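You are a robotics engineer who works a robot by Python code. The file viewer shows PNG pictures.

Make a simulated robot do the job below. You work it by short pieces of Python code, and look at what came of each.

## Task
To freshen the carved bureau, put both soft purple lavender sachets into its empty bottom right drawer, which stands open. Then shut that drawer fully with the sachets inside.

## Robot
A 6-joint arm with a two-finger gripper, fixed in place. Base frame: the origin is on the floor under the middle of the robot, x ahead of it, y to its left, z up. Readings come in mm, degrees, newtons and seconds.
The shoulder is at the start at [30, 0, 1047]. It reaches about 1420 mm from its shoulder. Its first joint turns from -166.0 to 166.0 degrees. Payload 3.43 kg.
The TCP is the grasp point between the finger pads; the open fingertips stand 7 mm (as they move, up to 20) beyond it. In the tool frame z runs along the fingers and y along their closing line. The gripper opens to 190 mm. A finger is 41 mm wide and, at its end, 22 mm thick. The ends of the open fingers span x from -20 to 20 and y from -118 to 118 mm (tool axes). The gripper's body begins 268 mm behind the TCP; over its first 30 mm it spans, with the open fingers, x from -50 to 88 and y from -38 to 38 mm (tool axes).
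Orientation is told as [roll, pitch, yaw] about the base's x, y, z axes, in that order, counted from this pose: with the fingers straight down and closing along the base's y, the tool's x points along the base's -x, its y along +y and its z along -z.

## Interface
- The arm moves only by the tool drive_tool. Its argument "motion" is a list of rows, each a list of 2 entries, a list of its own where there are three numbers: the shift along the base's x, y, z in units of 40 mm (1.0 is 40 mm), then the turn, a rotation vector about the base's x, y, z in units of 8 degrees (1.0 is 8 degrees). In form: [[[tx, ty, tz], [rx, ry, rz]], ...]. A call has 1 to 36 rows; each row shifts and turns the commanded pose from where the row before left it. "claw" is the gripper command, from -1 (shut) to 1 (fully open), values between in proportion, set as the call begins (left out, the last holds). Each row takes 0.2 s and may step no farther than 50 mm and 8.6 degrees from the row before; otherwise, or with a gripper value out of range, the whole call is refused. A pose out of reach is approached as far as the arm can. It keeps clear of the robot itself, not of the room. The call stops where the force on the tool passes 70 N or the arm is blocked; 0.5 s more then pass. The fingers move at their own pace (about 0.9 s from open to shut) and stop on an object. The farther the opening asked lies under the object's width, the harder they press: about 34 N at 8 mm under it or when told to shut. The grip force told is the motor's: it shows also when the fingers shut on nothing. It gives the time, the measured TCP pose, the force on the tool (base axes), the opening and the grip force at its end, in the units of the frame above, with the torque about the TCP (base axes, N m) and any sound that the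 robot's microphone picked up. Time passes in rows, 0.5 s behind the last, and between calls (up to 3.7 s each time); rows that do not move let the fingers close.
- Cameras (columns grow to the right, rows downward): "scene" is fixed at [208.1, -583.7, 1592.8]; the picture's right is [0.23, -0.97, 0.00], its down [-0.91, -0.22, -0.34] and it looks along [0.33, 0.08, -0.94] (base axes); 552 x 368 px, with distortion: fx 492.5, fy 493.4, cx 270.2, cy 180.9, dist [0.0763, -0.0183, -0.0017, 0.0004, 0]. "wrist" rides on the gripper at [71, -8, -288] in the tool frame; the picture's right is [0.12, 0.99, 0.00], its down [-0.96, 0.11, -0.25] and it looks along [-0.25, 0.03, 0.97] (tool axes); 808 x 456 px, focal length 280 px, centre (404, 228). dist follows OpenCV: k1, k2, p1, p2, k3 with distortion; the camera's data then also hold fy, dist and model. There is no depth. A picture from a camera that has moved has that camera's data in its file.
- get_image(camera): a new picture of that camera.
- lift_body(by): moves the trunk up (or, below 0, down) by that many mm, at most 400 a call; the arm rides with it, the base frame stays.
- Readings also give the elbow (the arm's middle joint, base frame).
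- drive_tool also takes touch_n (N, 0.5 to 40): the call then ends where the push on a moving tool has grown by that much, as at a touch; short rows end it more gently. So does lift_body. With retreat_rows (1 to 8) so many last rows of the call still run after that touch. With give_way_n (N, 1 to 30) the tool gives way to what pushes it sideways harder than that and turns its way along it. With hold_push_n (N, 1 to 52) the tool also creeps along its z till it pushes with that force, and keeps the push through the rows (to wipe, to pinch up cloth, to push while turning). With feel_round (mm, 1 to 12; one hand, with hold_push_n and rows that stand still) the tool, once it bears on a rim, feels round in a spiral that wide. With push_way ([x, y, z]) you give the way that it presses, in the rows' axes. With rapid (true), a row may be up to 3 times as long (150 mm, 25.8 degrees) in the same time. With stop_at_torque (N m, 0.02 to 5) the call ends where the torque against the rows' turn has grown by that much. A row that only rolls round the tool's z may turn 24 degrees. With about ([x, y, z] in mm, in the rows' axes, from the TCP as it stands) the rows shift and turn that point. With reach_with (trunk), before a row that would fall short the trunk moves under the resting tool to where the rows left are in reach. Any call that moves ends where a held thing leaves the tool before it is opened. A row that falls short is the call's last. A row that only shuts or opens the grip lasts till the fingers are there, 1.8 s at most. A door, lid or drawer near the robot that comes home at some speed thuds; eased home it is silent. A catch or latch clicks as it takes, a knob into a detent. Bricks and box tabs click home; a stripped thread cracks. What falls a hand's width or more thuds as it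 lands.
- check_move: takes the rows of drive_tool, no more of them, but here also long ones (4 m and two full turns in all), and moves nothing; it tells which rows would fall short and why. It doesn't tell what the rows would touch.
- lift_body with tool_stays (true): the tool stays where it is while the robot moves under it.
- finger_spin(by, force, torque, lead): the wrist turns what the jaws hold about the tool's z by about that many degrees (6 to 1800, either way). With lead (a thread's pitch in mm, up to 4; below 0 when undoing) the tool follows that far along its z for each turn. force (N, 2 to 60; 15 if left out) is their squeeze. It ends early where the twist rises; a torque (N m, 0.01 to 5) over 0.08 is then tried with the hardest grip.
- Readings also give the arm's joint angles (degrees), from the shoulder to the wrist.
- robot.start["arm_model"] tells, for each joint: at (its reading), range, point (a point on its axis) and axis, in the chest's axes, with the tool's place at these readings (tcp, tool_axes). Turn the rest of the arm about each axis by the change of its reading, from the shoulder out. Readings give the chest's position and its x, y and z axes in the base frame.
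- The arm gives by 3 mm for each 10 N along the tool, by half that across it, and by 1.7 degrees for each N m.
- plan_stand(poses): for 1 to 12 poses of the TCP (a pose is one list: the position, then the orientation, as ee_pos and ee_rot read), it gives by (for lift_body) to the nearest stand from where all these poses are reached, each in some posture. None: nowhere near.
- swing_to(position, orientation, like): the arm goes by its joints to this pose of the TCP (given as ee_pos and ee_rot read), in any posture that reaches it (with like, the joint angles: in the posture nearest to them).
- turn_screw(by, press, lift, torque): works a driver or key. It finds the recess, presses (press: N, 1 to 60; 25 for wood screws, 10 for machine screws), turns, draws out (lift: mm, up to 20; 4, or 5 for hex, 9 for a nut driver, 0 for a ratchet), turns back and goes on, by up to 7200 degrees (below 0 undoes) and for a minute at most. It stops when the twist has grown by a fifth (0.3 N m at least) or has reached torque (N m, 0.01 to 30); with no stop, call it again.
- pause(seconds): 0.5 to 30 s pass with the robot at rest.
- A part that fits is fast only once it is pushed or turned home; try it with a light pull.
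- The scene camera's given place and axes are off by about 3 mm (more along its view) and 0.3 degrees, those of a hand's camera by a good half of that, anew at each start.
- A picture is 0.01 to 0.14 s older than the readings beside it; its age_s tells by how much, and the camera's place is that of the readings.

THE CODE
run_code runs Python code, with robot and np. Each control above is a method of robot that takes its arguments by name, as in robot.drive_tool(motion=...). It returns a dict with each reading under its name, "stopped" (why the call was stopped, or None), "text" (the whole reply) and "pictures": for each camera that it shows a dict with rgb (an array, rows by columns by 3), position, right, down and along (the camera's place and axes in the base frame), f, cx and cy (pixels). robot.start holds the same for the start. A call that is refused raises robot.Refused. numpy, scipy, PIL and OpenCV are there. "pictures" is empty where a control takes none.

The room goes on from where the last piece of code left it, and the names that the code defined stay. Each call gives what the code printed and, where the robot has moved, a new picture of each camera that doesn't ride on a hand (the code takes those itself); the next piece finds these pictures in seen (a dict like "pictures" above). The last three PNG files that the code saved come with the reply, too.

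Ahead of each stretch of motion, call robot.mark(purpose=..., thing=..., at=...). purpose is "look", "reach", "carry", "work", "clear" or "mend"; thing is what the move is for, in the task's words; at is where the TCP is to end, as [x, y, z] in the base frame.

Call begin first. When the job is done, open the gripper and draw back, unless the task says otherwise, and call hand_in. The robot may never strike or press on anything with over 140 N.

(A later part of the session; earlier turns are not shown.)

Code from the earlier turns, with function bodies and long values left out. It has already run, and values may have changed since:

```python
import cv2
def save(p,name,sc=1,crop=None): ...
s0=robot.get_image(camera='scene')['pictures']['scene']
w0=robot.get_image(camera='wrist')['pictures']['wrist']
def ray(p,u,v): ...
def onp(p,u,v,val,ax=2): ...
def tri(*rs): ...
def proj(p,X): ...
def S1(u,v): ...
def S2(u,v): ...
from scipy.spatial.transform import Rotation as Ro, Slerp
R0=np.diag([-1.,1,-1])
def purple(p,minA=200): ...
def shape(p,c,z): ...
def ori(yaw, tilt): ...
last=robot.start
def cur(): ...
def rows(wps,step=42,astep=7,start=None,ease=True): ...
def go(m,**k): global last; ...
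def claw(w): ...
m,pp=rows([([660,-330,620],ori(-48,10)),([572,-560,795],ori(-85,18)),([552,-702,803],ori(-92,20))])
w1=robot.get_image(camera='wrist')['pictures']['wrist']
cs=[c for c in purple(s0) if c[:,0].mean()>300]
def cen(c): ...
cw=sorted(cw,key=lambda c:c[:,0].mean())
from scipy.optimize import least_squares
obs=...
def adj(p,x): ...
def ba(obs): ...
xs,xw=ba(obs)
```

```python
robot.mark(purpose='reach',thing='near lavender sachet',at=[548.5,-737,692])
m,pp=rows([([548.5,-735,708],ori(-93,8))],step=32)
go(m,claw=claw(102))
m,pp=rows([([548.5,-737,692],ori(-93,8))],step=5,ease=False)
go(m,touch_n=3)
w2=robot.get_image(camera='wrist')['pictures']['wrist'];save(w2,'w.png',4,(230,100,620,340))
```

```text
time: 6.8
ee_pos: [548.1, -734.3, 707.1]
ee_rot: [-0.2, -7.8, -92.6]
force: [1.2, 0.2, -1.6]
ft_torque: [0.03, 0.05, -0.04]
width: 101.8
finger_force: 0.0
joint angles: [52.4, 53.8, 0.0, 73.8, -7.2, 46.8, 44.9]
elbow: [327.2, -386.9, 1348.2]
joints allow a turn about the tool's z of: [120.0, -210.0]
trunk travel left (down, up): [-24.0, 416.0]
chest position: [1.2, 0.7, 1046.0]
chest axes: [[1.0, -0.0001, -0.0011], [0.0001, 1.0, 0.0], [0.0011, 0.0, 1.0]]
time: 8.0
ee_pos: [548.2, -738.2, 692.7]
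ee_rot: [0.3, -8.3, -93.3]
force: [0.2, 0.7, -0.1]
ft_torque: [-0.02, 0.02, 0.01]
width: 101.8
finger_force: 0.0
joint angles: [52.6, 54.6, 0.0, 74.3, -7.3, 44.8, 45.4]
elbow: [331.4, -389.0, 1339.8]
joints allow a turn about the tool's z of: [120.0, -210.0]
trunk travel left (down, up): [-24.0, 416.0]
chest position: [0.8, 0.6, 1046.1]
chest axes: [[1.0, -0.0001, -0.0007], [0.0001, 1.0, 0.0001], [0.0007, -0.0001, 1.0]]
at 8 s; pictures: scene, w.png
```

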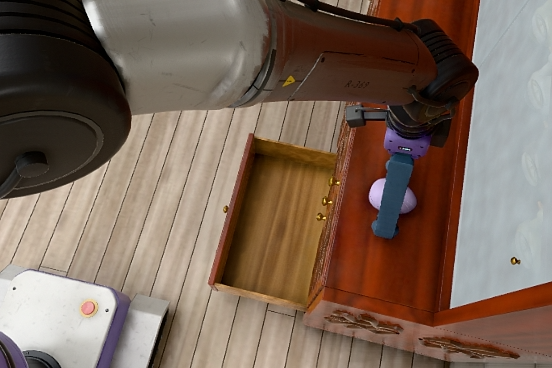

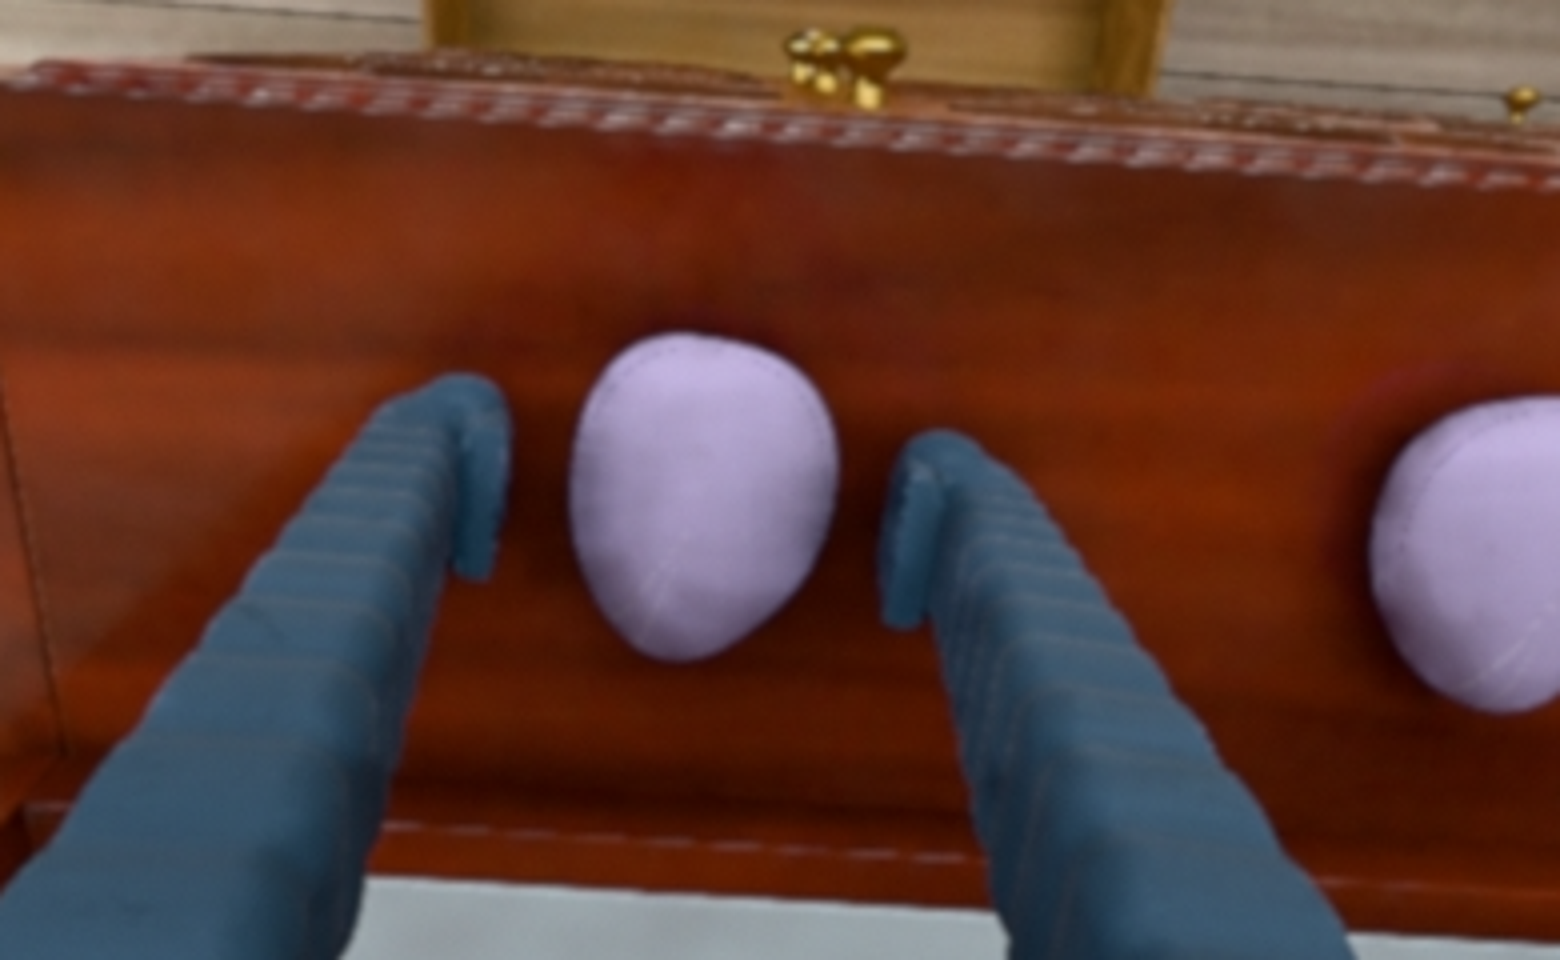

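```python
cw2=sorted(purple(w2),key=lambda c:c[:,0].mean())
for a,b,c in zip(cs,cw,cw2):
    print(tri(ray(adj(s0,xs),*cen(a)),ray(adj(w1,xw),*cen(b)),ray(adj(w2,xw),*cen(c))),tri(ray(adj(w1,xw),*cen(b)),ray(adj(w2,xw),*cen(c))),shape(adj(w2,xw),c,687))
Z=[[0,0,0],[0,0,0]]
go([Z],claw=claw(55))
w3=robot.get_image(camera='wrist')['pictures']['wrist'];save(w3,'w.png',4,(230,100,620,340))
```

```text
(array([ 549.2, -738.4,  682.7]), [np.float64(0.4), np.float64(0.5), np.float64(0.7)]) (array([ 549.1, -735.3,  688.8]), [np.float64(0.4), np.float64(0.4)]) [ 549.5 -738.8   88.3   91.5   69.3]
(array([ 772.2, -738.3,  684.1]), [np.float64(2.3), np.float64(0.4), np.float64(1.9)]) (array([ 769.3, -735.2,  689.9]), [np.float64(0.5), np.float64(0.5)]) [ 772.8 -739.4  118.5   98.3   74.3]
time: 8.8
ee_pos: [547.6, -736.7, 691.4]
ee_rot: [0.2, -8.3, -93.3]
force: [-0.9, -0.6, 0.0]
mean force: [-0.03, -0.08, -0.4]
ft_torque: [0.01, 0.0, -0.01]
width: 56.1
finger_force: 3.3
joint angles: [52.6, 54.6, 0.0, 74.4, -7.4, 44.8, 45.6]
elbow: [331.4, -389.0, 1339.8]
joints allow a turn about the tool's z of: [120.0, -210.0]
trunk travel left (down, up): [-24.0, 416.0]
chest position: [0.9, 0.5, 1046.0]
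chest axes: [[1.0, 0.0, -0.0008], [0.0, 1.0, 0.0002], [0.0008, -0.0002, 1.0]]
at 9 s; pictures: scene, w.png
```

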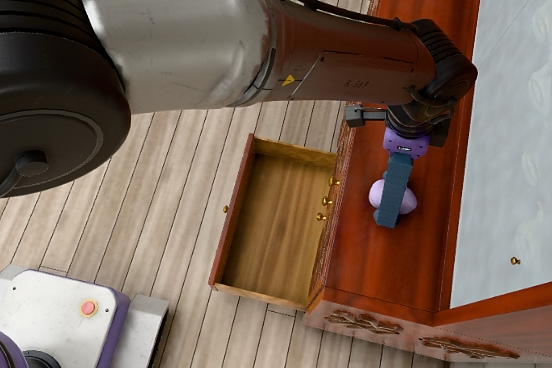

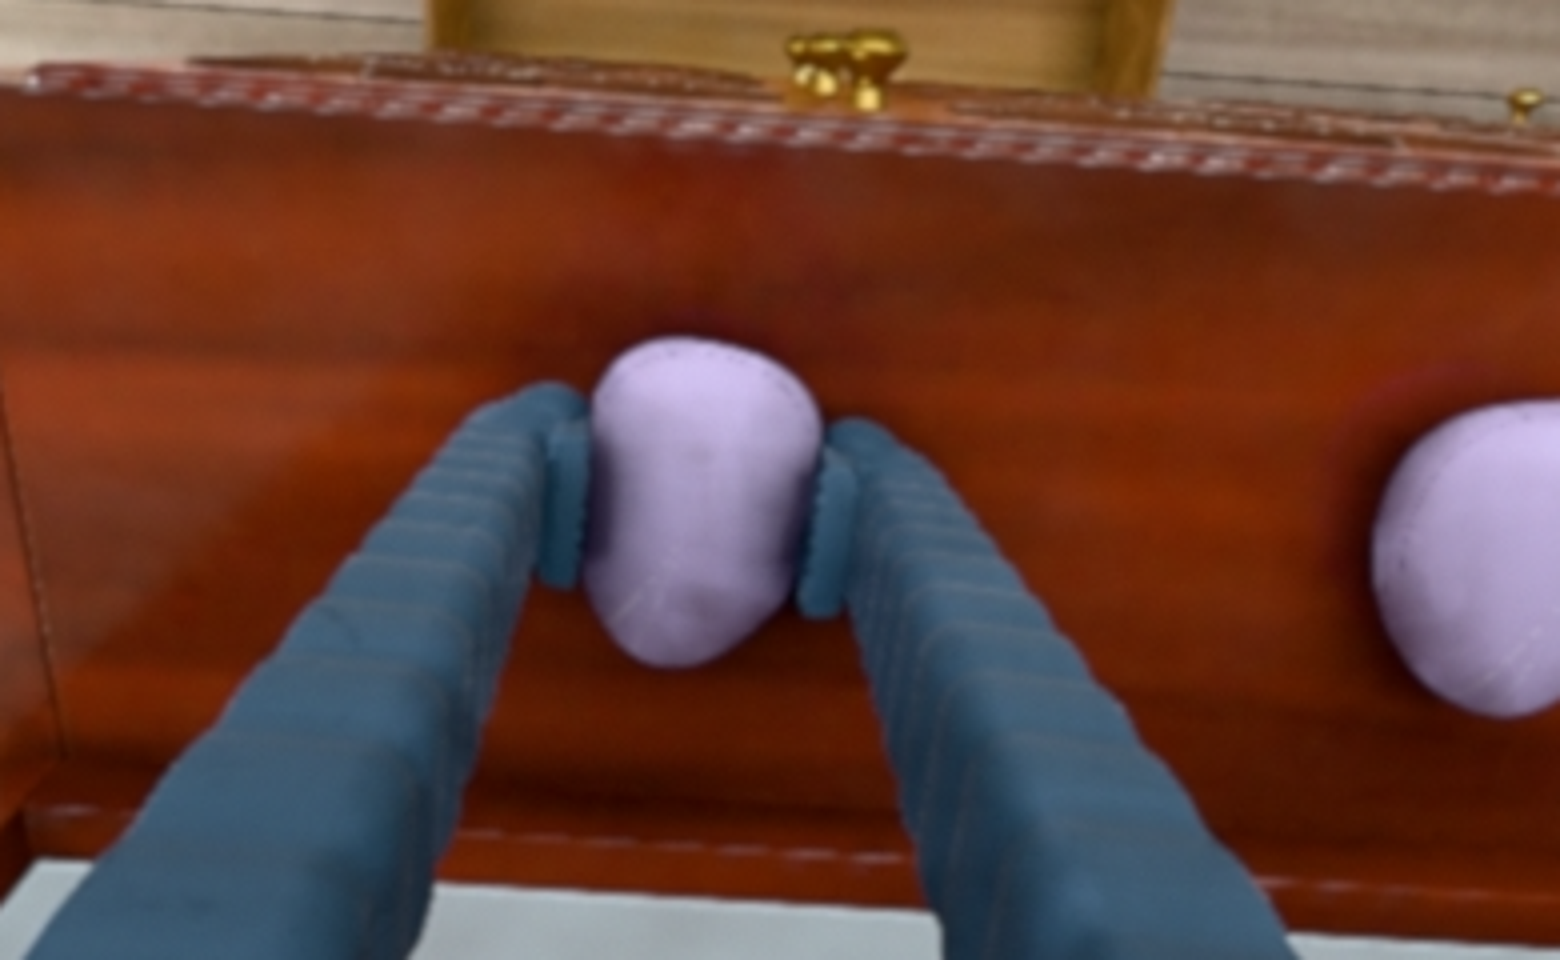

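```python
robot.mark(purpose='carry',thing='near lavender sachet',at=[525,-505,112])
m,pp=rows([([548,-725,735],ori(-93,8)),([540,-620,752],ori(-92,9)),([530,-515,690],ori(-90,9)),([525,-500,520],ori(-90,8)),([525,-505,150],ori(-90,8))],step=38)
print(len(m),pp.round());print(robot.check_move(motion=m)['text'])
go([Z]+m,claw=claw(45))
w4=robot.get_image(camera='wrist')['pictures']['wrist'];save(w4,'w.png',2)
```

```text
24 [[ 548. -737.  691.]
 [ 548. -735.  706.]
 [ 548. -726.  734.]
 [ 546. -692.  746.]
 [ 543. -656.  750.]
 [ 540. -619.  752.]
 [ 537. -584.  744.]
 [ 534. -551.  728.]
 [ 531. -523.  705.]
 [ 529. -511.  671.]
 [ 527. -506.  634.]
 [ 526. -503.  598.]
 [ 525. -501.  561.]
 [ 525. -500.  524.]
 [ 525. -500.  488.]
 [ 525. -500.  451.]
 [ 525. -500.  414.]
 [ 525. -500.  378.]
 [ 525. -501.  341.]
 [ 525. -501.  304.]
 [ 525. -502.  267.]
 [ 525. -502.  231.]
 [ 525. -503.  194.]
 [ 525. -504.  165.]
 [ 525. -505.  150.]]
every row is in reach
time: 14.8
ee_pos: [524.5, -504.1, 150.1]
ee_rot: [-0.2, -7.9, -89.8]
force: [0.8, 0.3, 0.7]
ft_torque: [0.02, -0.01, -0.02]
width: 47.1
finger_force: 5.5
joint angles: [42.1, 91.8, 0.0, 80.8, -70.3, 6.4, 117.6]
elbow: [452.0, -381.8, 984.3]
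joints allow a turn about the tool's z of: [60.0, -300.0]
trunk travel left (down, up): [-24.0, 416.0]
chest position: [1.0, 0.6, 1046.1]
chest axes: [[1.0, 0.0001, -0.0008], [-0.0001, 1.0, 0.0001], [0.0008, -0.0001, 1.0]]
at 15 s; pictures: scene, w.png
```

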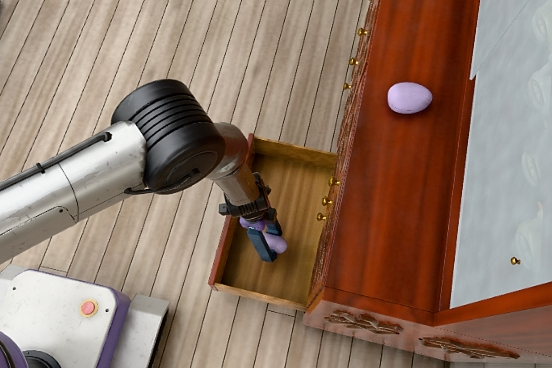

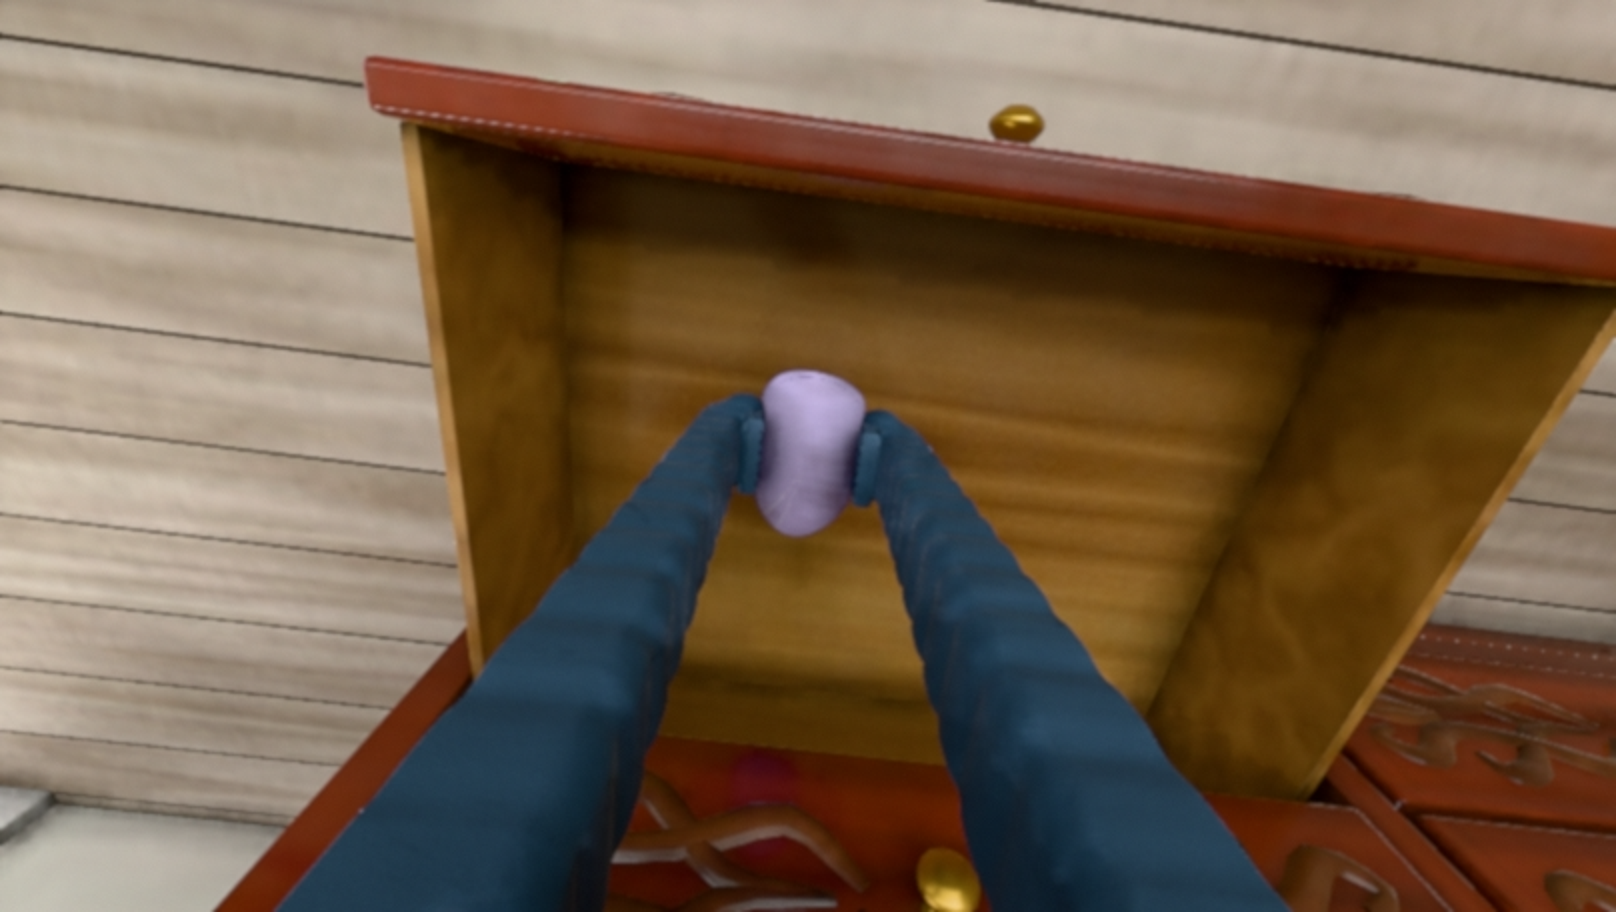

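```python
S=adj(s0,xs);W0=adj(w0,xw);W4=adj(w4,xw)
print('floor corner',tri(ray(S,*S1(392,260)),ray(W4,1345/2,272/2)))
print('floor back corner',tri(ray(W0,492/4,912/4),ray(W4,1147/2,718/2)))
print('near floor corner',onp(W4,565/2,168/2,372,0))
print('near front top',tri(ray(S,*S1(108,1043)),ray(W4,364/2,56/2)))
print('knob',tri(ray(S,*S1(212,595)),ray(W0,1337/4,493/4),ray(W4,1016/2,123/2)))
print('knob2',tri(ray(S,*S1(773,641)),ray(W0,40/4,280/4),ray(W4,948/2,880/2)))
```

```text
floor corner (array([ 823.1, -380.8,   77.5]), [np.float64(1.0), np.float64(1.0)])
floor back corner (array([ 811.6, -713.1,  101. ]), [np.float64(3.7), np.float64(3.7)])
near floor corner [ 372.         -382.33417373   78.93993693]
near front top (array([ 359.7, -362.3,  205.9]), [np.float64(0.9), np.float64(0.9)])
knob (array([ 595.2, -343.5,  145.1]), [np.float64(0.3), np.float64(0.2), np.float64(0.3)])
knob2 (array([ 596. , -622.3,  285.7]), [np.float64(0.7), np.float64(0.5), np.float64(1.0)])
at 15 s; pictures: none, as the robot has not moved
```

```python
robot.mark(purpose='carry',thing='near lavender sachet',at=[525,-505,101])
m,pp=rows([([525,-505,100],ori(-90,8))],step=5,ease=False)
go(m,touch_n=2.5)
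w5=robot.get_image(camera='wrist')['pictures']['wrist'];save(w5,'w.png',2)
```

```text
time: 17.5
ee_pos: [526.0, -507.6, 101.7]
ee_rot: [0.1, -8.1, -90.3]
force: [0.4, 1.1, 0.3]
ft_torque: [0.01, -0.02, 0.05]
width: 47.1
finger_force: 5.5
joint angles: [42.2, 97.0, 0.0, 74.7, -64.9, 6.6, 112.7]
elbow: [444.6, -376.0, 931.2]
joints allow a turn about the tool's z of: [70.0, -290.0]
trunk travel left (down, up): [-24.0, 416.0]
chest position: [0.9, 0.6, 1046.1]
chest axes: [[1.0, 0.0001, -0.0008], [-0.0001, 1.0, 0.0001], [0.0008, -0.0001, 1.0]]
at 17 s; pictures: scene, w.png
```

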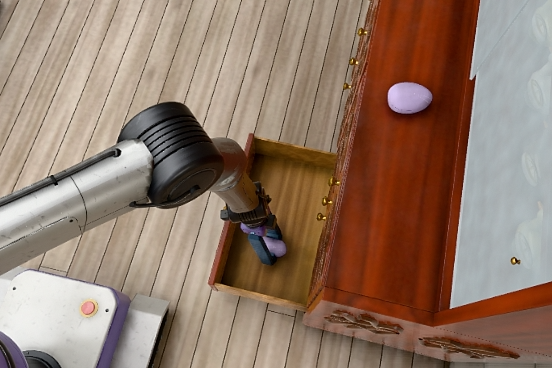

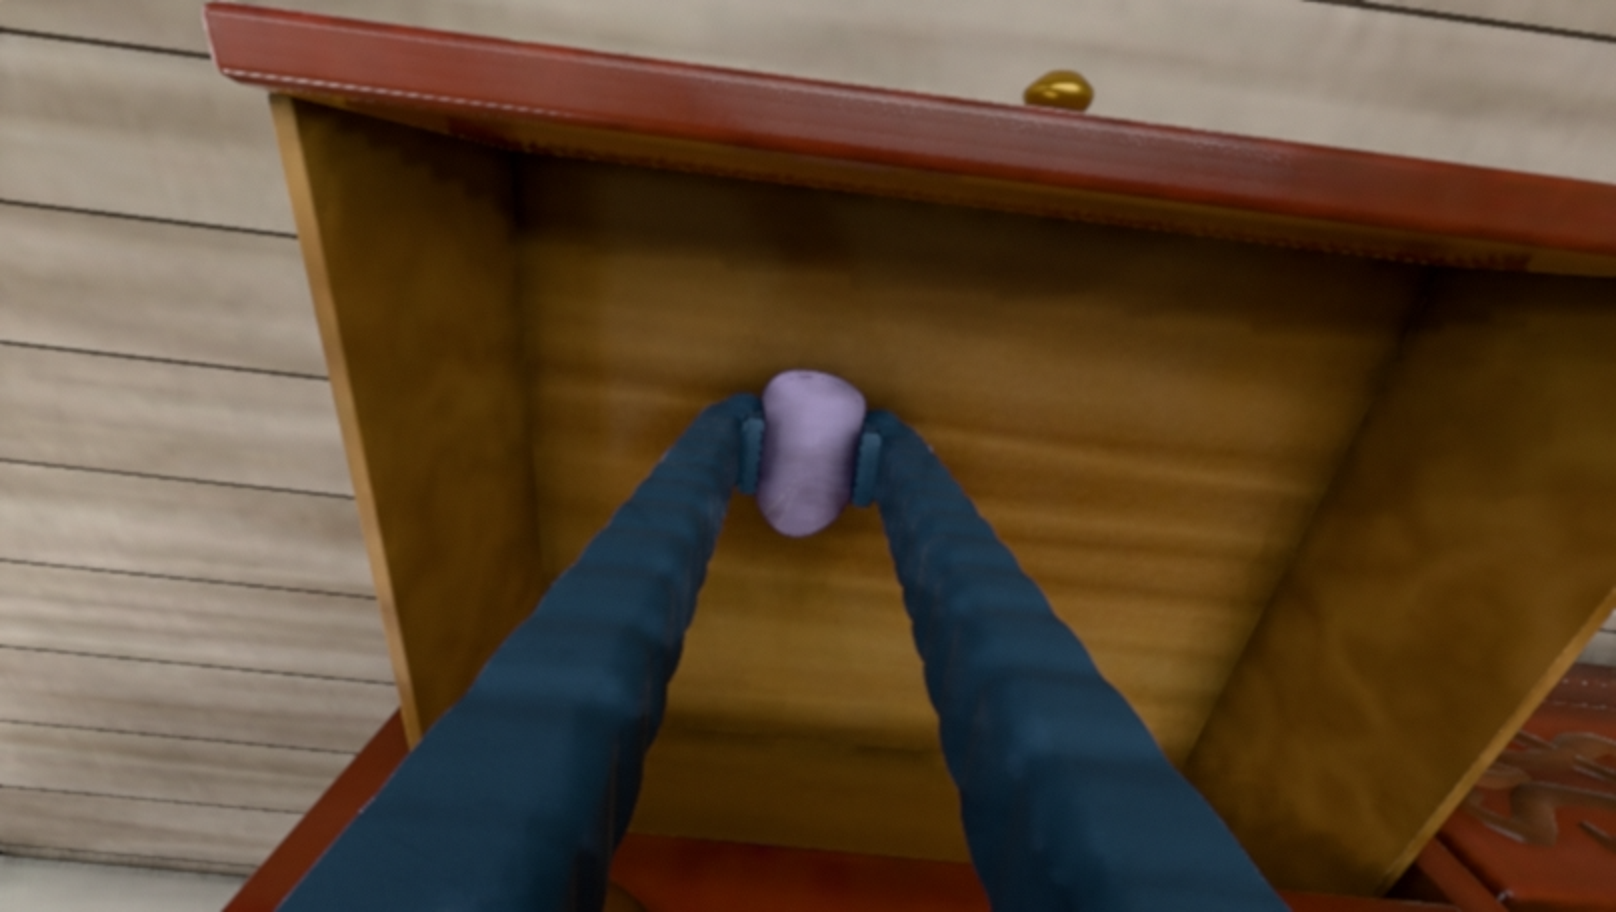

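```python
W5=adj(w5,xw)
print(tri(ray(S,*S1(392,260)),ray(W4,1345/2,272/2),ray(W5,1437/2,268/2)))
print(tri(ray(W4,565/2,168/2),ray(W5,520/2,154/2)),onp(W5,520/2,154/2,372,0))
# plane sweep of the floor's grain between w0 and w5
def samp(p,P):
    X=P-p['position'];u=p['f']*(X@p['right'])/(X@p['along'])+p['cx']-.5;v=p['f']*(X@p['down'])/(X@p['along'])+p['cy']-.5
    g=cv2.remap(p['rgb'][...,0].astype(np.float32),u.astype(np.float32),v.astype(np.float32),cv2.INTER_LINEAR);g=np.log(g+5)
    return cv2.GaussianBlur(g,(0,0),1.5)-cv2.GaussianBlur(g,(0,0),8)
gx,gy=np.meshgrid(np.arange(650,760.),np.arange(-640,-470.))
for z in range(62,96,3):
    P=np.dstack([gx,gy,gx*0+z]);print(z,[round(np.corrcoef(samp(W0,P).ravel(),samp(q,P).ravel())[0,1],3) for q in (W4,W5)])
```

```text
(array([ 822. , -381.3,   79.8]), [np.float64(1.3), np.float64(1.1), np.float64(0.8)])
(array([ 365. , -381. ,   61.8]), [np.float64(0.7), np.float64(0.7)]) [ 372.         -381.05264179   75.81587118]
62 [np.float64(0.125), np.float64(0.218)]
65 [np.float64(0.161), np.float64(0.241)]
68 [np.float64(0.199), np.float64(0.261)]
71 [np.float64(0.232), np.float64(0.277)]
74 [np.float64(0.258), np.float64(0.288)]
77 [np.float64(0.281), np.float64(0.294)]
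80 [np.float64(0.302), np.float64(0.3)]
83 [np.float64(0.32), np.float64(0.304)]
86 [np.float64(0.331), np.float64(0.304)]
89 [np.float64(0.333), np.float64(0.3)]
92 [np.float64(0.325), np.float64(0.292)]
95 [np.float64(0.311), np.float64(0.28)]
at 17 s; pictures: none, as the robot has not moved
```

```python
m,pp=rows([([528,-500,240],ori(-89,9)),([630,-505,600],ori(-78,12)),([715,-595,765],ori(-70,13)),([764,-720,770],ori(-68,13))])
m2,_=rows([([770.5,-736.5,692.5],ori(-68,13))],start=(pp[-1],ori(-68,13)))
t=robot.check_move(motion=m+m2)['text'];print(len(m),t)
if t.startswith('every'):
    robot.mark(purpose='clear',thing='near lavender sachet',at=[525,-505,101])
    go([Z],claw=claw(102))
    robot.mark(purpose='reach',thing='far lavender sachet',at=[764,-720,770])
    m,pp=rows([([528,-500,240],ori(-89,9)),([630,-505,600],ori(-78,12)),([715,-595,765],ori(-70,13)),([764,-720,770],ori(-68,13))])
    go(m)
    w6=robot.get_image(camera='wrist')['pictures']['wrist'];save(w6,'w.png',2)
    for c in purple(w6):print(cen(c),shape(adj(w6,xw),c,687))
```

```text
23 every row is in reach
time: 18.2
ee_pos: [526.5, -507.8, 101.6]
ee_rot: [0.0, -8.1, -90.3]
force: [-0.4, 0.6, 0.5]
mean force: [-0.05, -0.06, 0.07]
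ft_torque: [-0.01, -0.02, 0.0]
width: 101.9
finger_force: 0.0
joint angles: [42.1, 97.1, 0.0, 74.5, -63.5, 6.8, 111.3]
elbow: [444.6, -376.0, 931.2]
joints allow a turn about the tool's z of: [70.0, -290.0]
trunk travel left (down, up): [-24.0, 416.0]
chest position: [1.0, 0.6, 1046.0]
chest axes: [[1.0, 0.0001, -0.0009], [-0.0001, 1.0, 0.0001], [0.0009, -0.0001, 1.0]]
time: 23.4
ee_pos: [763.3, -718.9, 767.4]
ee_rot: [0.1, -12.7, -67.9]
force: [0.2, 0.1, -1.0]
ft_torque: [0.02, 0.0, 0.04]
width: 101.9
finger_force: 0.0
joint angles: [42.2, 61.5, 0.0, 48.3, -6.3, 58.8, 28.5]
elbow: [418.5, -350.8, 1279.9]
joints allow a turn about the tool's z of: [140.0, -200.0]
trunk travel left (down, up): [-24.0, 416.0]
chest position: [1.1, 0.6, 1046.1]
chest axes: [[1.0, 0.0, -0.001], [0.0, 1.0, 0.0001], [0.001, -0.0001, 1.0]]
(401.5687881710061, 211.1127933140469) [ 768.5 -739.5  106.2   94.5   69.9]
(370.57999123383735, 16.640916063992986) [ 638.8 -566.4   77.6   33.7   26.9]
at 23 s; pictures: scene, w.png
```

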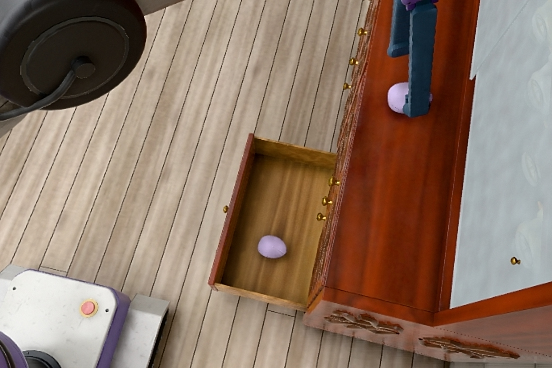

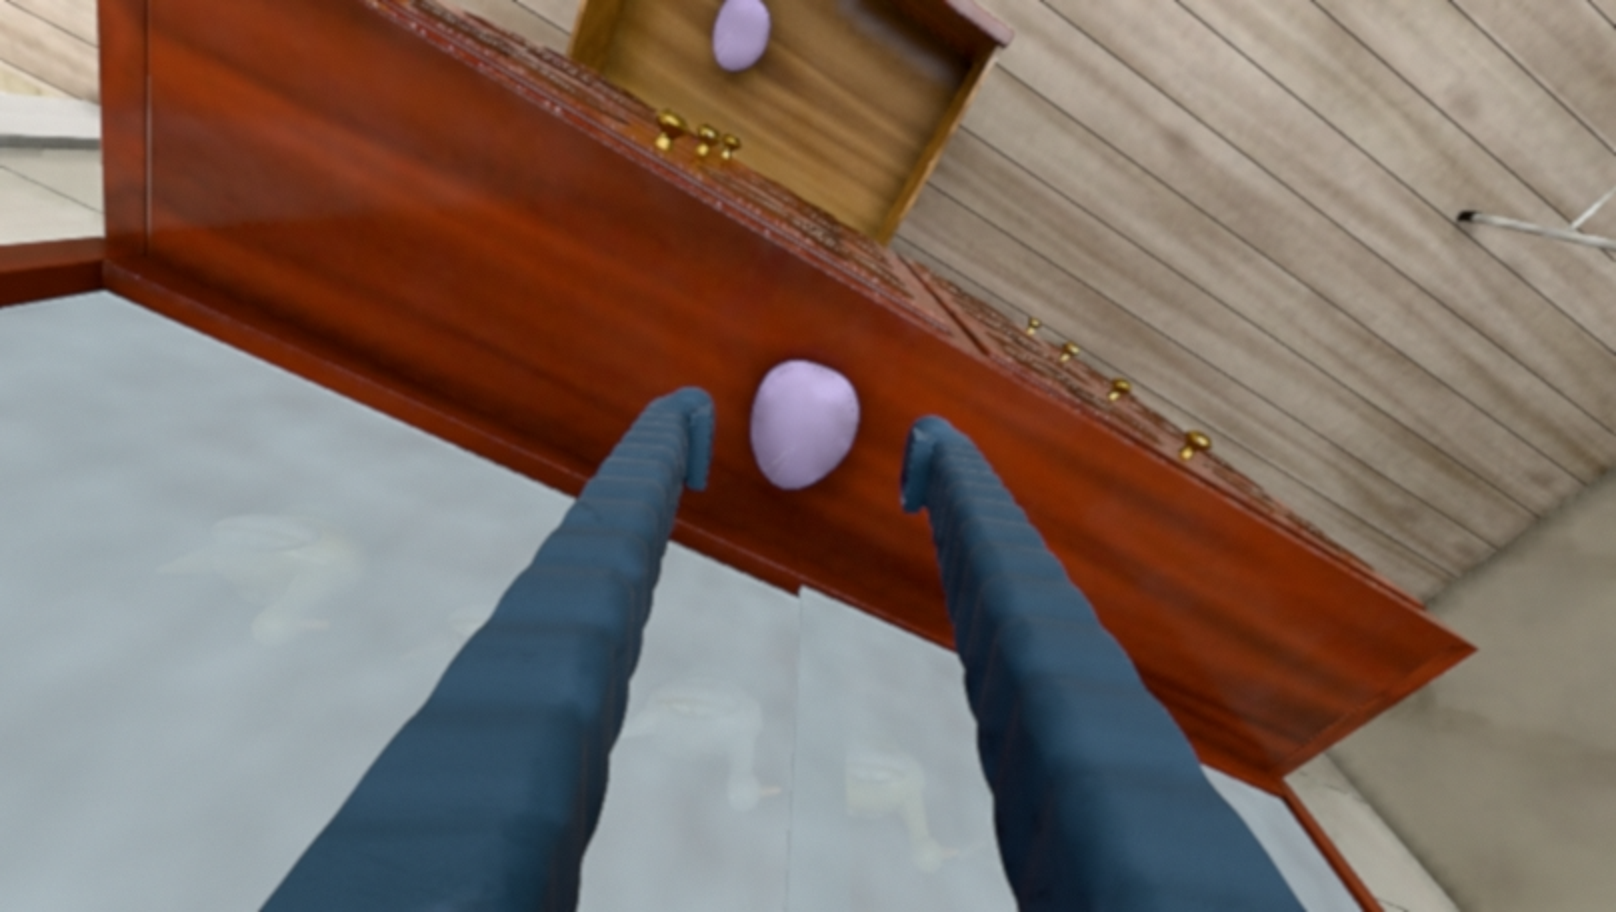

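```python
robot.mark(purpose='reach',thing='far lavender sachet',at=[768,-736,693])
m,pp=rows([([767,-733,705],ori(-70,11))],step=30)
go(m)
m,pp=rows([([768,-736,693],ori(-70,11))],step=5,ease=False)
go(m,touch_n=3)
go([Z],claw=claw(45))
w7=robot.get_image(camera='wrist')['pictures']['wrist'];save(w7,'w.png',4,(230,100,620,340))
```

```text
time: 24.7
ee_pos: [766.2, -732.8, 706.2]
ee_rot: [-0.1, -11.3, -70.1]
force: [-0.1, 0.0, -0.1]
ft_torque: [-0.03, 0.05, 0.02]
width: 101.9
finger_force: 0.1
joint angles: [42.8, 68.1, 0.0, 41.4, -6.1, 60.7, 29.9]
elbow: [432.9, -372.0, 1217.7]
joints allow a turn about the tool's z of: [140.0, -200.0]
trunk travel left (down, up): [-24.0, 416.0]
chest position: [1.1, 0.7, 1046.0]
chest axes: [[1.0, 0.0, -0.001], [0.0, 1.0, 0.0], [0.001, 0.0, 1.0]]
time: 25.8
ee_pos: [767.7, -736.7, 693.0]
ee_rot: [0.3, -10.8, -70.2]
force: [0.9, -0.3, -0.7]
ft_torque: [-0.02, -0.03, 0.02]
width: 101.9
finger_force: 0.1
joint angles: [43.1, 69.7, 0.0, 39.5, -5.3, 61.1, 29.2]
elbow: [434.1, -378.7, 1201.4]
joints allow a turn about the tool's z of: [140.0, -200.0]
trunk travel left (down, up): [-24.0, 416.0]
chest position: [1.1, 0.7, 1046.1]
chest axes: [[1.0, 0.0, -0.0009], [0.0, 1.0, 0.0], [0.0009, 0.0, 1.0]]
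time: 26.5
ee_pos: [767.8, -737.0, 692.7]
ee_rot: [0.2, -10.7, -70.0]
force: [0.6, 0.8, -1.2]
mean force: [0.29, -0.01, -0.03]
ft_torque: [-0.03, 0.03, -0.02]
width: 46.9
finger_force: 7.0
joint angles: [43.1, 69.9, 0.0, 39.0, -5.3, 61.5, 29.1]
elbow: [430.9, -375.2, 1201.7]
joints allow a turn about the tool's z of: [140.0, -200.0]
trunk travel left (down, up): [-24.0, 416.0]
chest position: [1.2, 0.6, 1046.0]
chest axes: [[1.0, 0.0, -0.001], [0.0, 1.0, 0.0001], [0.001, -0.0001, 1.0]]
at 27 s; pictures: scene, w.png
```

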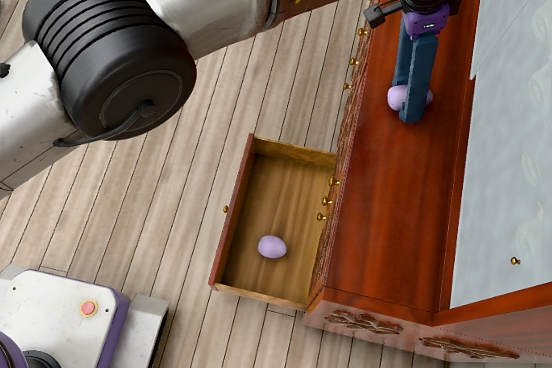

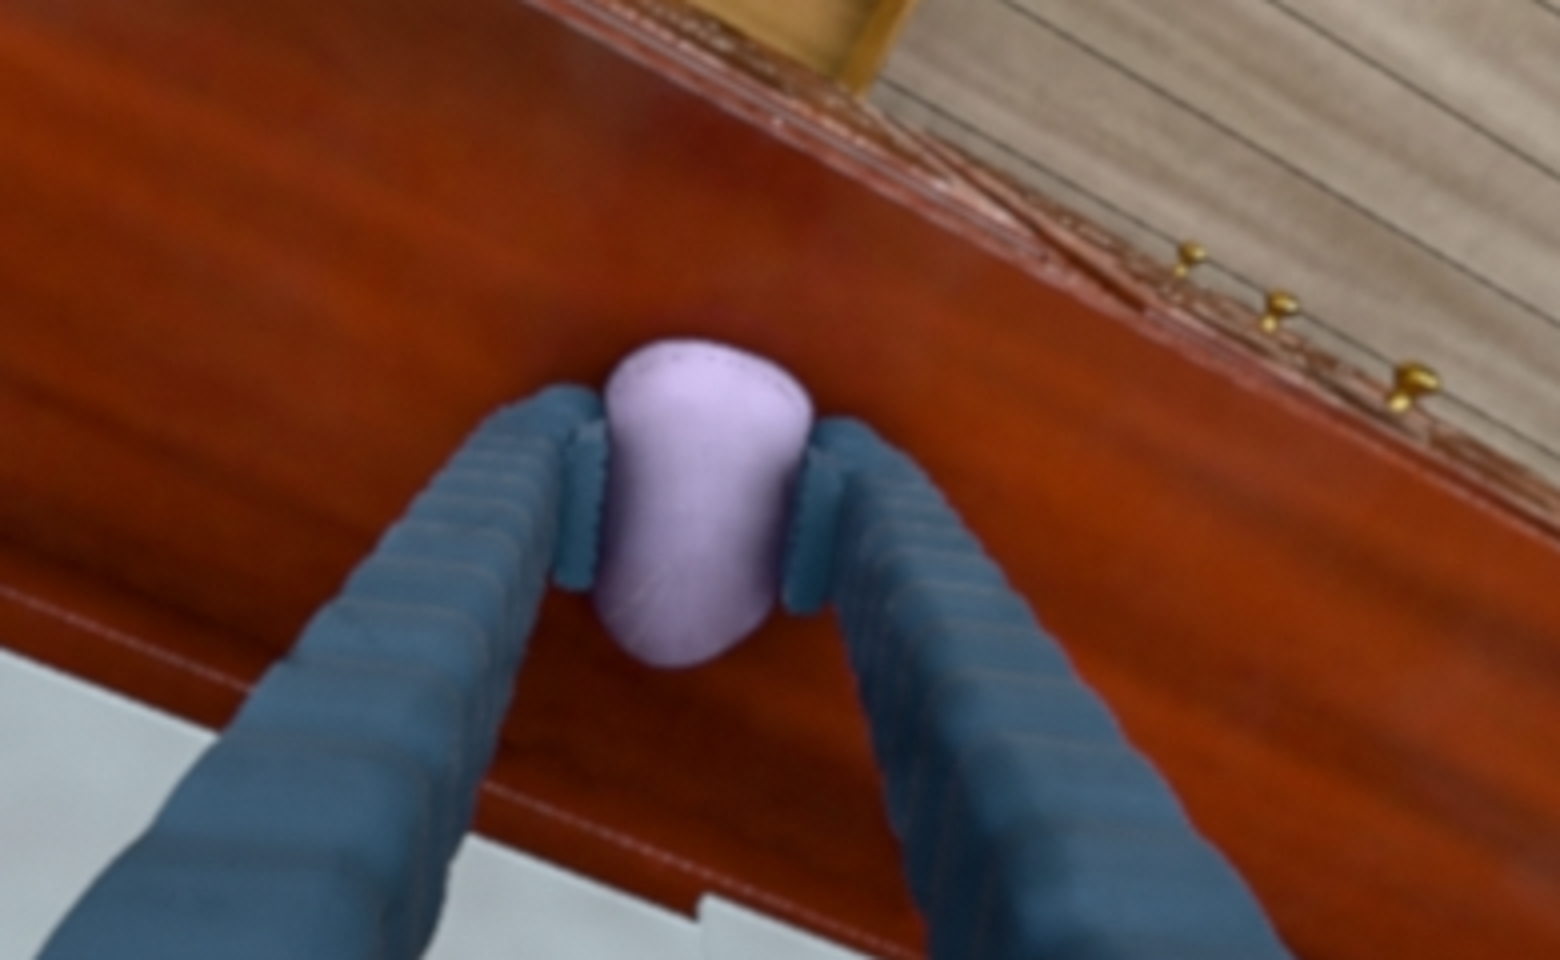

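```python
robot.mark(purpose='carry',thing='far lavender sachet',at=[675,-505,101])
m,pp=rows([([764,-724,735],ori(-70,11)),([728,-620,752],ori(-75,11)),([695,-515,690],ori(-80,11)),([679,-500,520],ori(-86,11)),([675,-505,114],ori(-90,11))],step=38)
t=robot.check_move(motion=m)['text'];print(len(m),t)
if t.startswith('every'):
    r=go(m)
    if not r['stopped']:
        m,pp=rows([([675,-505,100],ori(-90,11))],step=5,ease=False)
        go(m,touch_n=2.5)
w8=robot.get_image(camera='wrist')['pictures']['wrist'];save(w8,'w.png',2)
```

```text
25 every row is in reach
time: 32.2
ee_pos: [675.4, -504.2, 115.9]
ee_rot: [-0.1, -11.1, -89.7]
force: [-0.1, 0.5, 0.4]
ft_torque: [-0.09, 0.05, -0.02]
width: 46.3
finger_force: 5.5
joint angles: [33.3, 100.7, 0.0, 54.6, -27.3, 20.7, 81.9]
elbow: [490.8, -304.5, 897.4]
joints allow a turn about the tool's z of: [90.0, -250.0]
trunk travel left (down, up): [-24.0, 416.0]
chest position: [1.2, 0.7, 1046.1]
chest axes: [[1.0, 0.0, -0.0011], [0.0, 1.0, 0.0], [0.0011, 0.0, 1.0]]
time: 33.4
ee_pos: [675.4, -505.0, 98.9]
ee_rot: [0.1, -11.0, -90.6]
force: [-0.2, 0.4, 0.0]
ft_torque: [0.01, -0.03, 0.01]
width: 46.3
finger_force: 5.2
joint angles: [33.5, 102.8, 0.0, 51.5, -25.6, 21.5, 80.5]
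elbow: [483.5, -298.2, 876.5]
joints allow a turn about the tool's z of: [90.0, -250.0]
trunk travel left (down, up): [-24.0, 416.0]
chest position: [1.1, 0.5, 1046.0]
chest axes: [[1.0, 0.0, -0.0009], [0.0, 1.0, 0.0002], [0.0009, -0.0002, 1.0]]
at 33 s; pictures: scene, w.png
```

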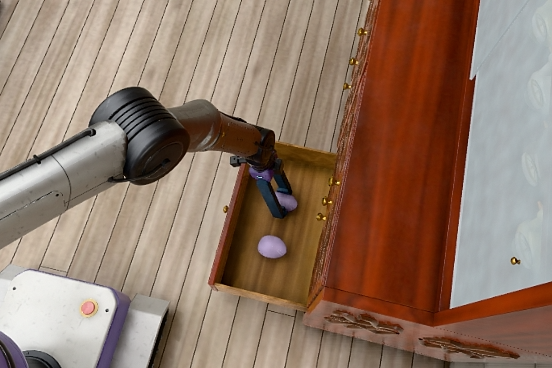

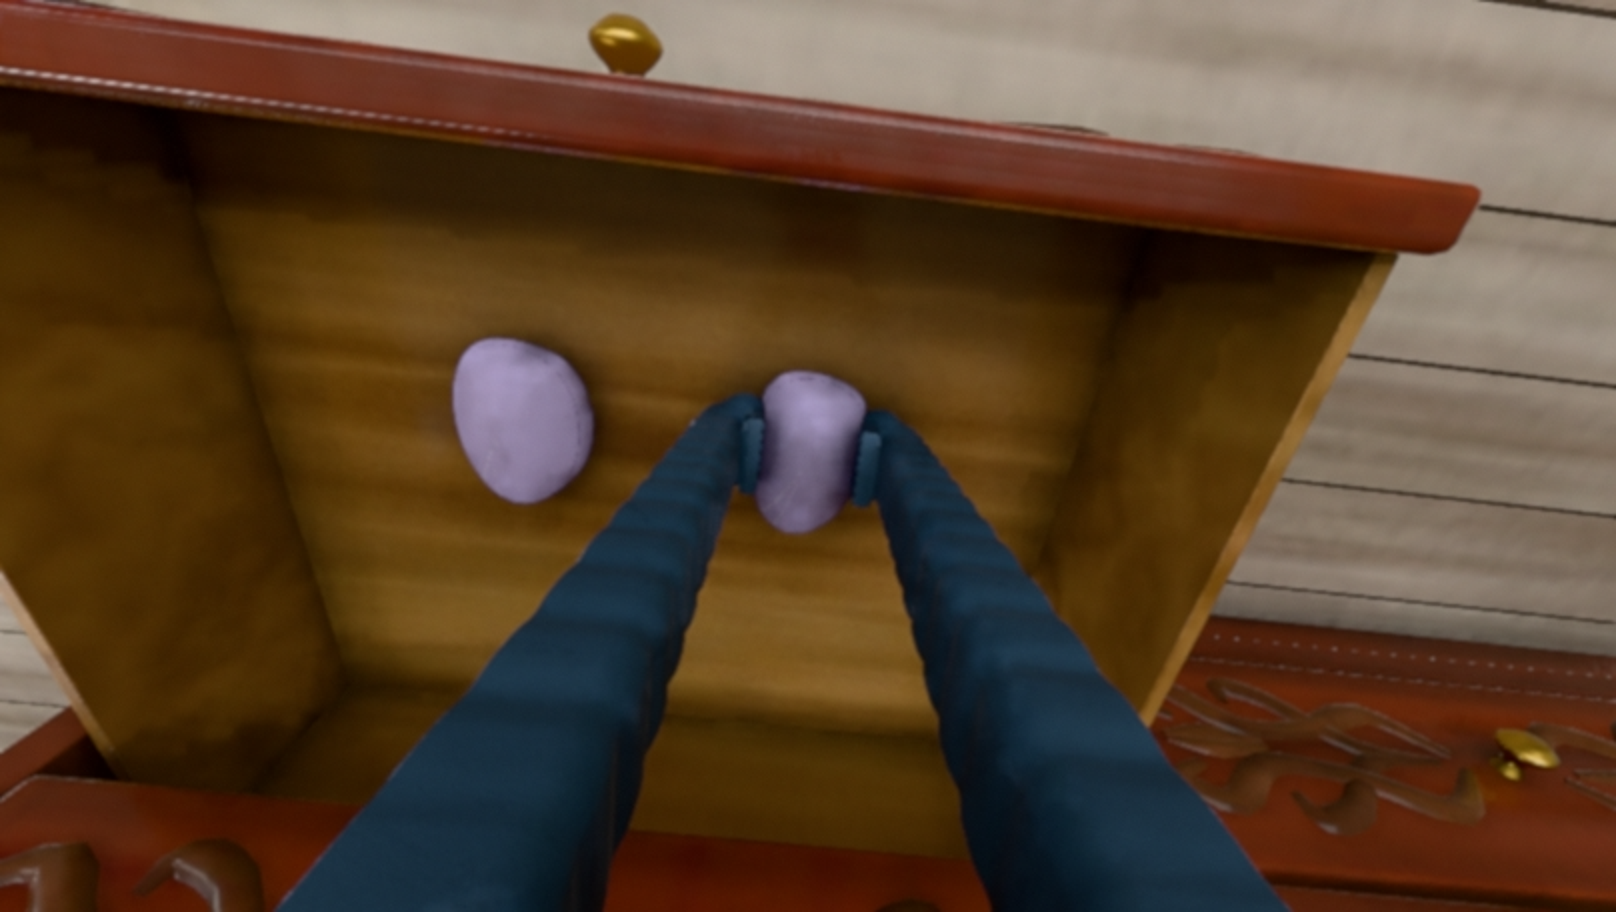

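```python
wp=[([670,-495,215],ori(-90,15)),([640,-410,285],ori(-90,25)),([608,-320,255],ori(-90,33)),([595,-305,155],ori(-90,38))]
m,pp=rows(wp,step=36);m2,_=rows([([595,-620,155],ori(-90,38))],start=(pp[-1],ori(-90,38)))
t=robot.check_move(motion=m+m2)['text'];print(pp.round(),t)
if t.startswith('every'):
    robot.mark(purpose='clear',thing='far lavender sachet',at=[675,-505,100])
    go([Z],claw=claw(98))
    robot.mark(purpose='reach',thing='bottom right drawer',at=[595,-305,155])
    m,pp=rows(wp,step=36);go(m)
w9=robot.get_image(camera='wrist')['pictures']['wrist'];save(w9,'w.png',2)
```

```text
[[ 675. -505.   99.]
 [ 675. -505.  113.]
 [ 675. -504.  142.]
 [ 673. -501.  177.]
 [ 670. -496.  212.]
 [ 664. -480.  243.]
 [ 655. -455.  267.]
 [ 645. -425.  282.]
 [ 634. -391.  283.]
 [ 623. -358.  276.]
 [ 612. -327.  262.]
 [ 602. -312.  232.]
 [ 597. -307.  198.]
 [ 595. -305.  169.]
 [ 595. -305.  155.]] would fall short: row 9, 10, 12 (row 9: joint 6 at its end (1 is at the shoulder); short by 25.0 mm and 2.0 degrees; another posture of the arm reaches the last pose; with reach_with the robot looks for a place from which the rows are in reach)
at 33 s; pictures: scene, w.png
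```

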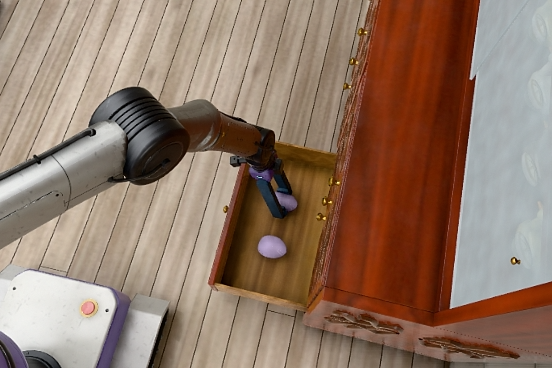

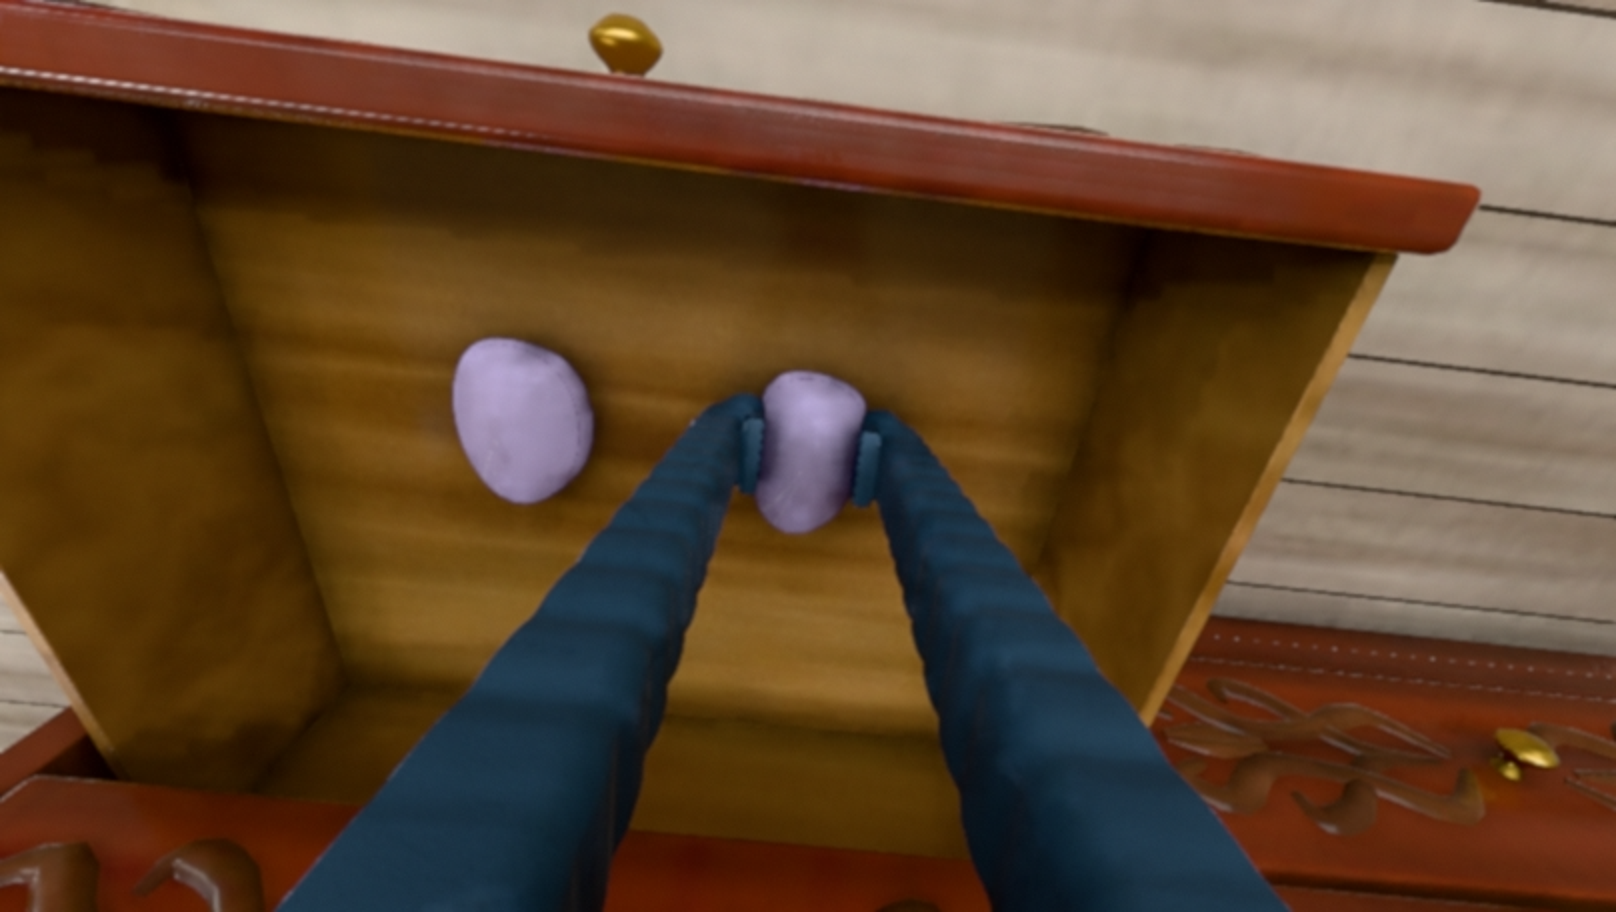

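```python
am=robot.start['arm_model'];J=[0,1,3,4,5,6];ch=np.array([1,.6,1046.])
def fk(q):
    R=np.eye(3);t=np.zeros(3)
    for j,a in zip(J,q):
        ax=np.array(am['axis'][j]);p=np.array(am['point'][j]);r=Ro.from_rotvec(ax/np.linalg.norm(ax)*(a-am['at'][j]),degrees=True).as_matrix()
        t=t+R@(p-r@p);R=R@r
    return R@am['tcp']+t+ch,R@np.array(am['tool_axes']).T
def ik(p,r,q0):
    def f(q):
        P,R=fk(q);return np.r_[P-p,5*Ro.from_matrix(R@(r.as_matrix()@R0).T).as_rotvec(degrees=True)]
    return least_squares(f,q0).x
def sim(m):
    p,r=cur();q=np.array(last['joint angles'])[J];o=[]
    for a,b in m:
        p=p+np.array(a)*40;r=Ro.from_rotvec(np.array(b)*8,degrees=True)*r;q=ik(p,r,q);o.append(q)
    return np.array(o)
def o2(yaw,tilt): return Ro.from_euler('x',-tilt,degrees=True)*Ro.from_euler('z',yaw,degrees=True)
np.set_printoptions(suppress=True,linewidth=200)
for x,yaw,tl in [(595,-90,38),(595,-90,25),(650,-90,30),(650,-75,33),(650,-65,35)]:
    f=lambda a:o2(-90+(yaw+90)*a,11+(tl-11)*a)
    m,pp=rows([([670,-495,215],f(.2)),([(675+x)/2,-410,285],f(.55)),([x+5,-320,255],f(.85)),([x,-310,155],f(1))],step=36);m2,_=rows([([x,-620,155],f(1))],start=(pp[-1],f(1)))
    Q=sim(m+m2);print(x,yaw,tl,robot.check_move(motion=m+m2)['text'][:60]);print(Q[:,3:].T.round())
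```

```text
595 -90 38 would fall short: row 9, 10 (row 9: joint 6 at its end (1 is
[[ -28.  -35.  -45.  -57.  -75.  -89.  -99. -105. -107. -107. -105. -104. -102. -101. -102. -105. -107. -109. -111. -111. -111. -111. -110.]
 [  21.   19.   17.   17.   18.   20.   23.   27.   30.   33.   36.   38.   38.   39.   39.   39.   39.   38.   38.   37.   35.   34.   33.]
 [  84.   91.  101.  114.  134.  151.  165.  176.  183.  188.  189.  189.  188.  187.  187.  185.  183.  181.  178.  174.  170.  166.  164.]]
595 -90 25 would fall short: row 10 (row 10: joint 6 at its end (1 is a
[[ -27.  -32.  -38.  -45.  -59.  -73.  -88. -100. -107. -112. -113. -113. -112. -111. -112. -112. -112. -111. -109. -106. -100.  -95.  -91.]
 [  21.   19.   18.   17.   15.   15.   16.   18.   20.   23.   25.   26.   26.   26.   26.   26.   25.   24.   23.   22.   21.   20.   19.]
 [  83.   87.   94.  101.  116.  133.  150.  166.  177.  185.  189.  190.  189.  189.  187.  185.  180.  175.  169.  162.  153.  145.  140.]]
650 -90 30 every row is in reach
[[-28. -33. -40. -49. -63. -74. -84. -91. -95. -96. -96. -96. -95. -94. -95. -96. -97. -97. -96. -94. -90. -87. -84.]
 [ 21.  19.  18.  17.  16.  17.  19.  21.  23.  26.  28.  29.  29.  30.  30.  29.  29.  28.  27.  26.  26.  25.  25.]
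 [ 83.  88.  96. 106. 121. 135. 148. 159. 167. 172. 175. 175. 175. 174. 173. 171. 168. 164. 159. 153. 146. 140. 136.]]
650 -75 33 every row is in reach
[[-28. -34. -42. -52. -66. -78. -87. -93. -95. -96. -96. -95. -94. -93. -94. -96. -97. -98. -98. -97. -95. -92. -90.]
 [ 21.  19.  18.  17.  17.  18.  20.  23.  25.  28.  31.  32.  32.  33.  33.  32.  32.  31.  30.  30.  29.  28.  27.]
 [ 83.  88.  96. 106. 120. 133. 144. 153. 158. 162. 162. 162. 161. 160. 159. 158. 155. 152. 148. 143. 137. 131. 128.]]
650 -65 35 every row is in reach
[[-28. -34. -43. -53. -68. -80. -88. -94. -96. -96. -95. -94. -93. -93. -94. -96. -97. -98. -99. -98. -97. -94. -93.]
 [ 21.  19.  18.  17.  17.  19.  21.  24.  27.  30.  32.  34.  34.  35.  35.  34.  34.  33.  33.  32.  31.  30.  29.]
 [ 83.  88.  96. 105. 119. 132. 142. 149. 152. 154. 154. 152. 151. 150. 149. 148. 146. 143. 139. 135. 129. 124. 121.]]
at 33 s; pictures: scene
```

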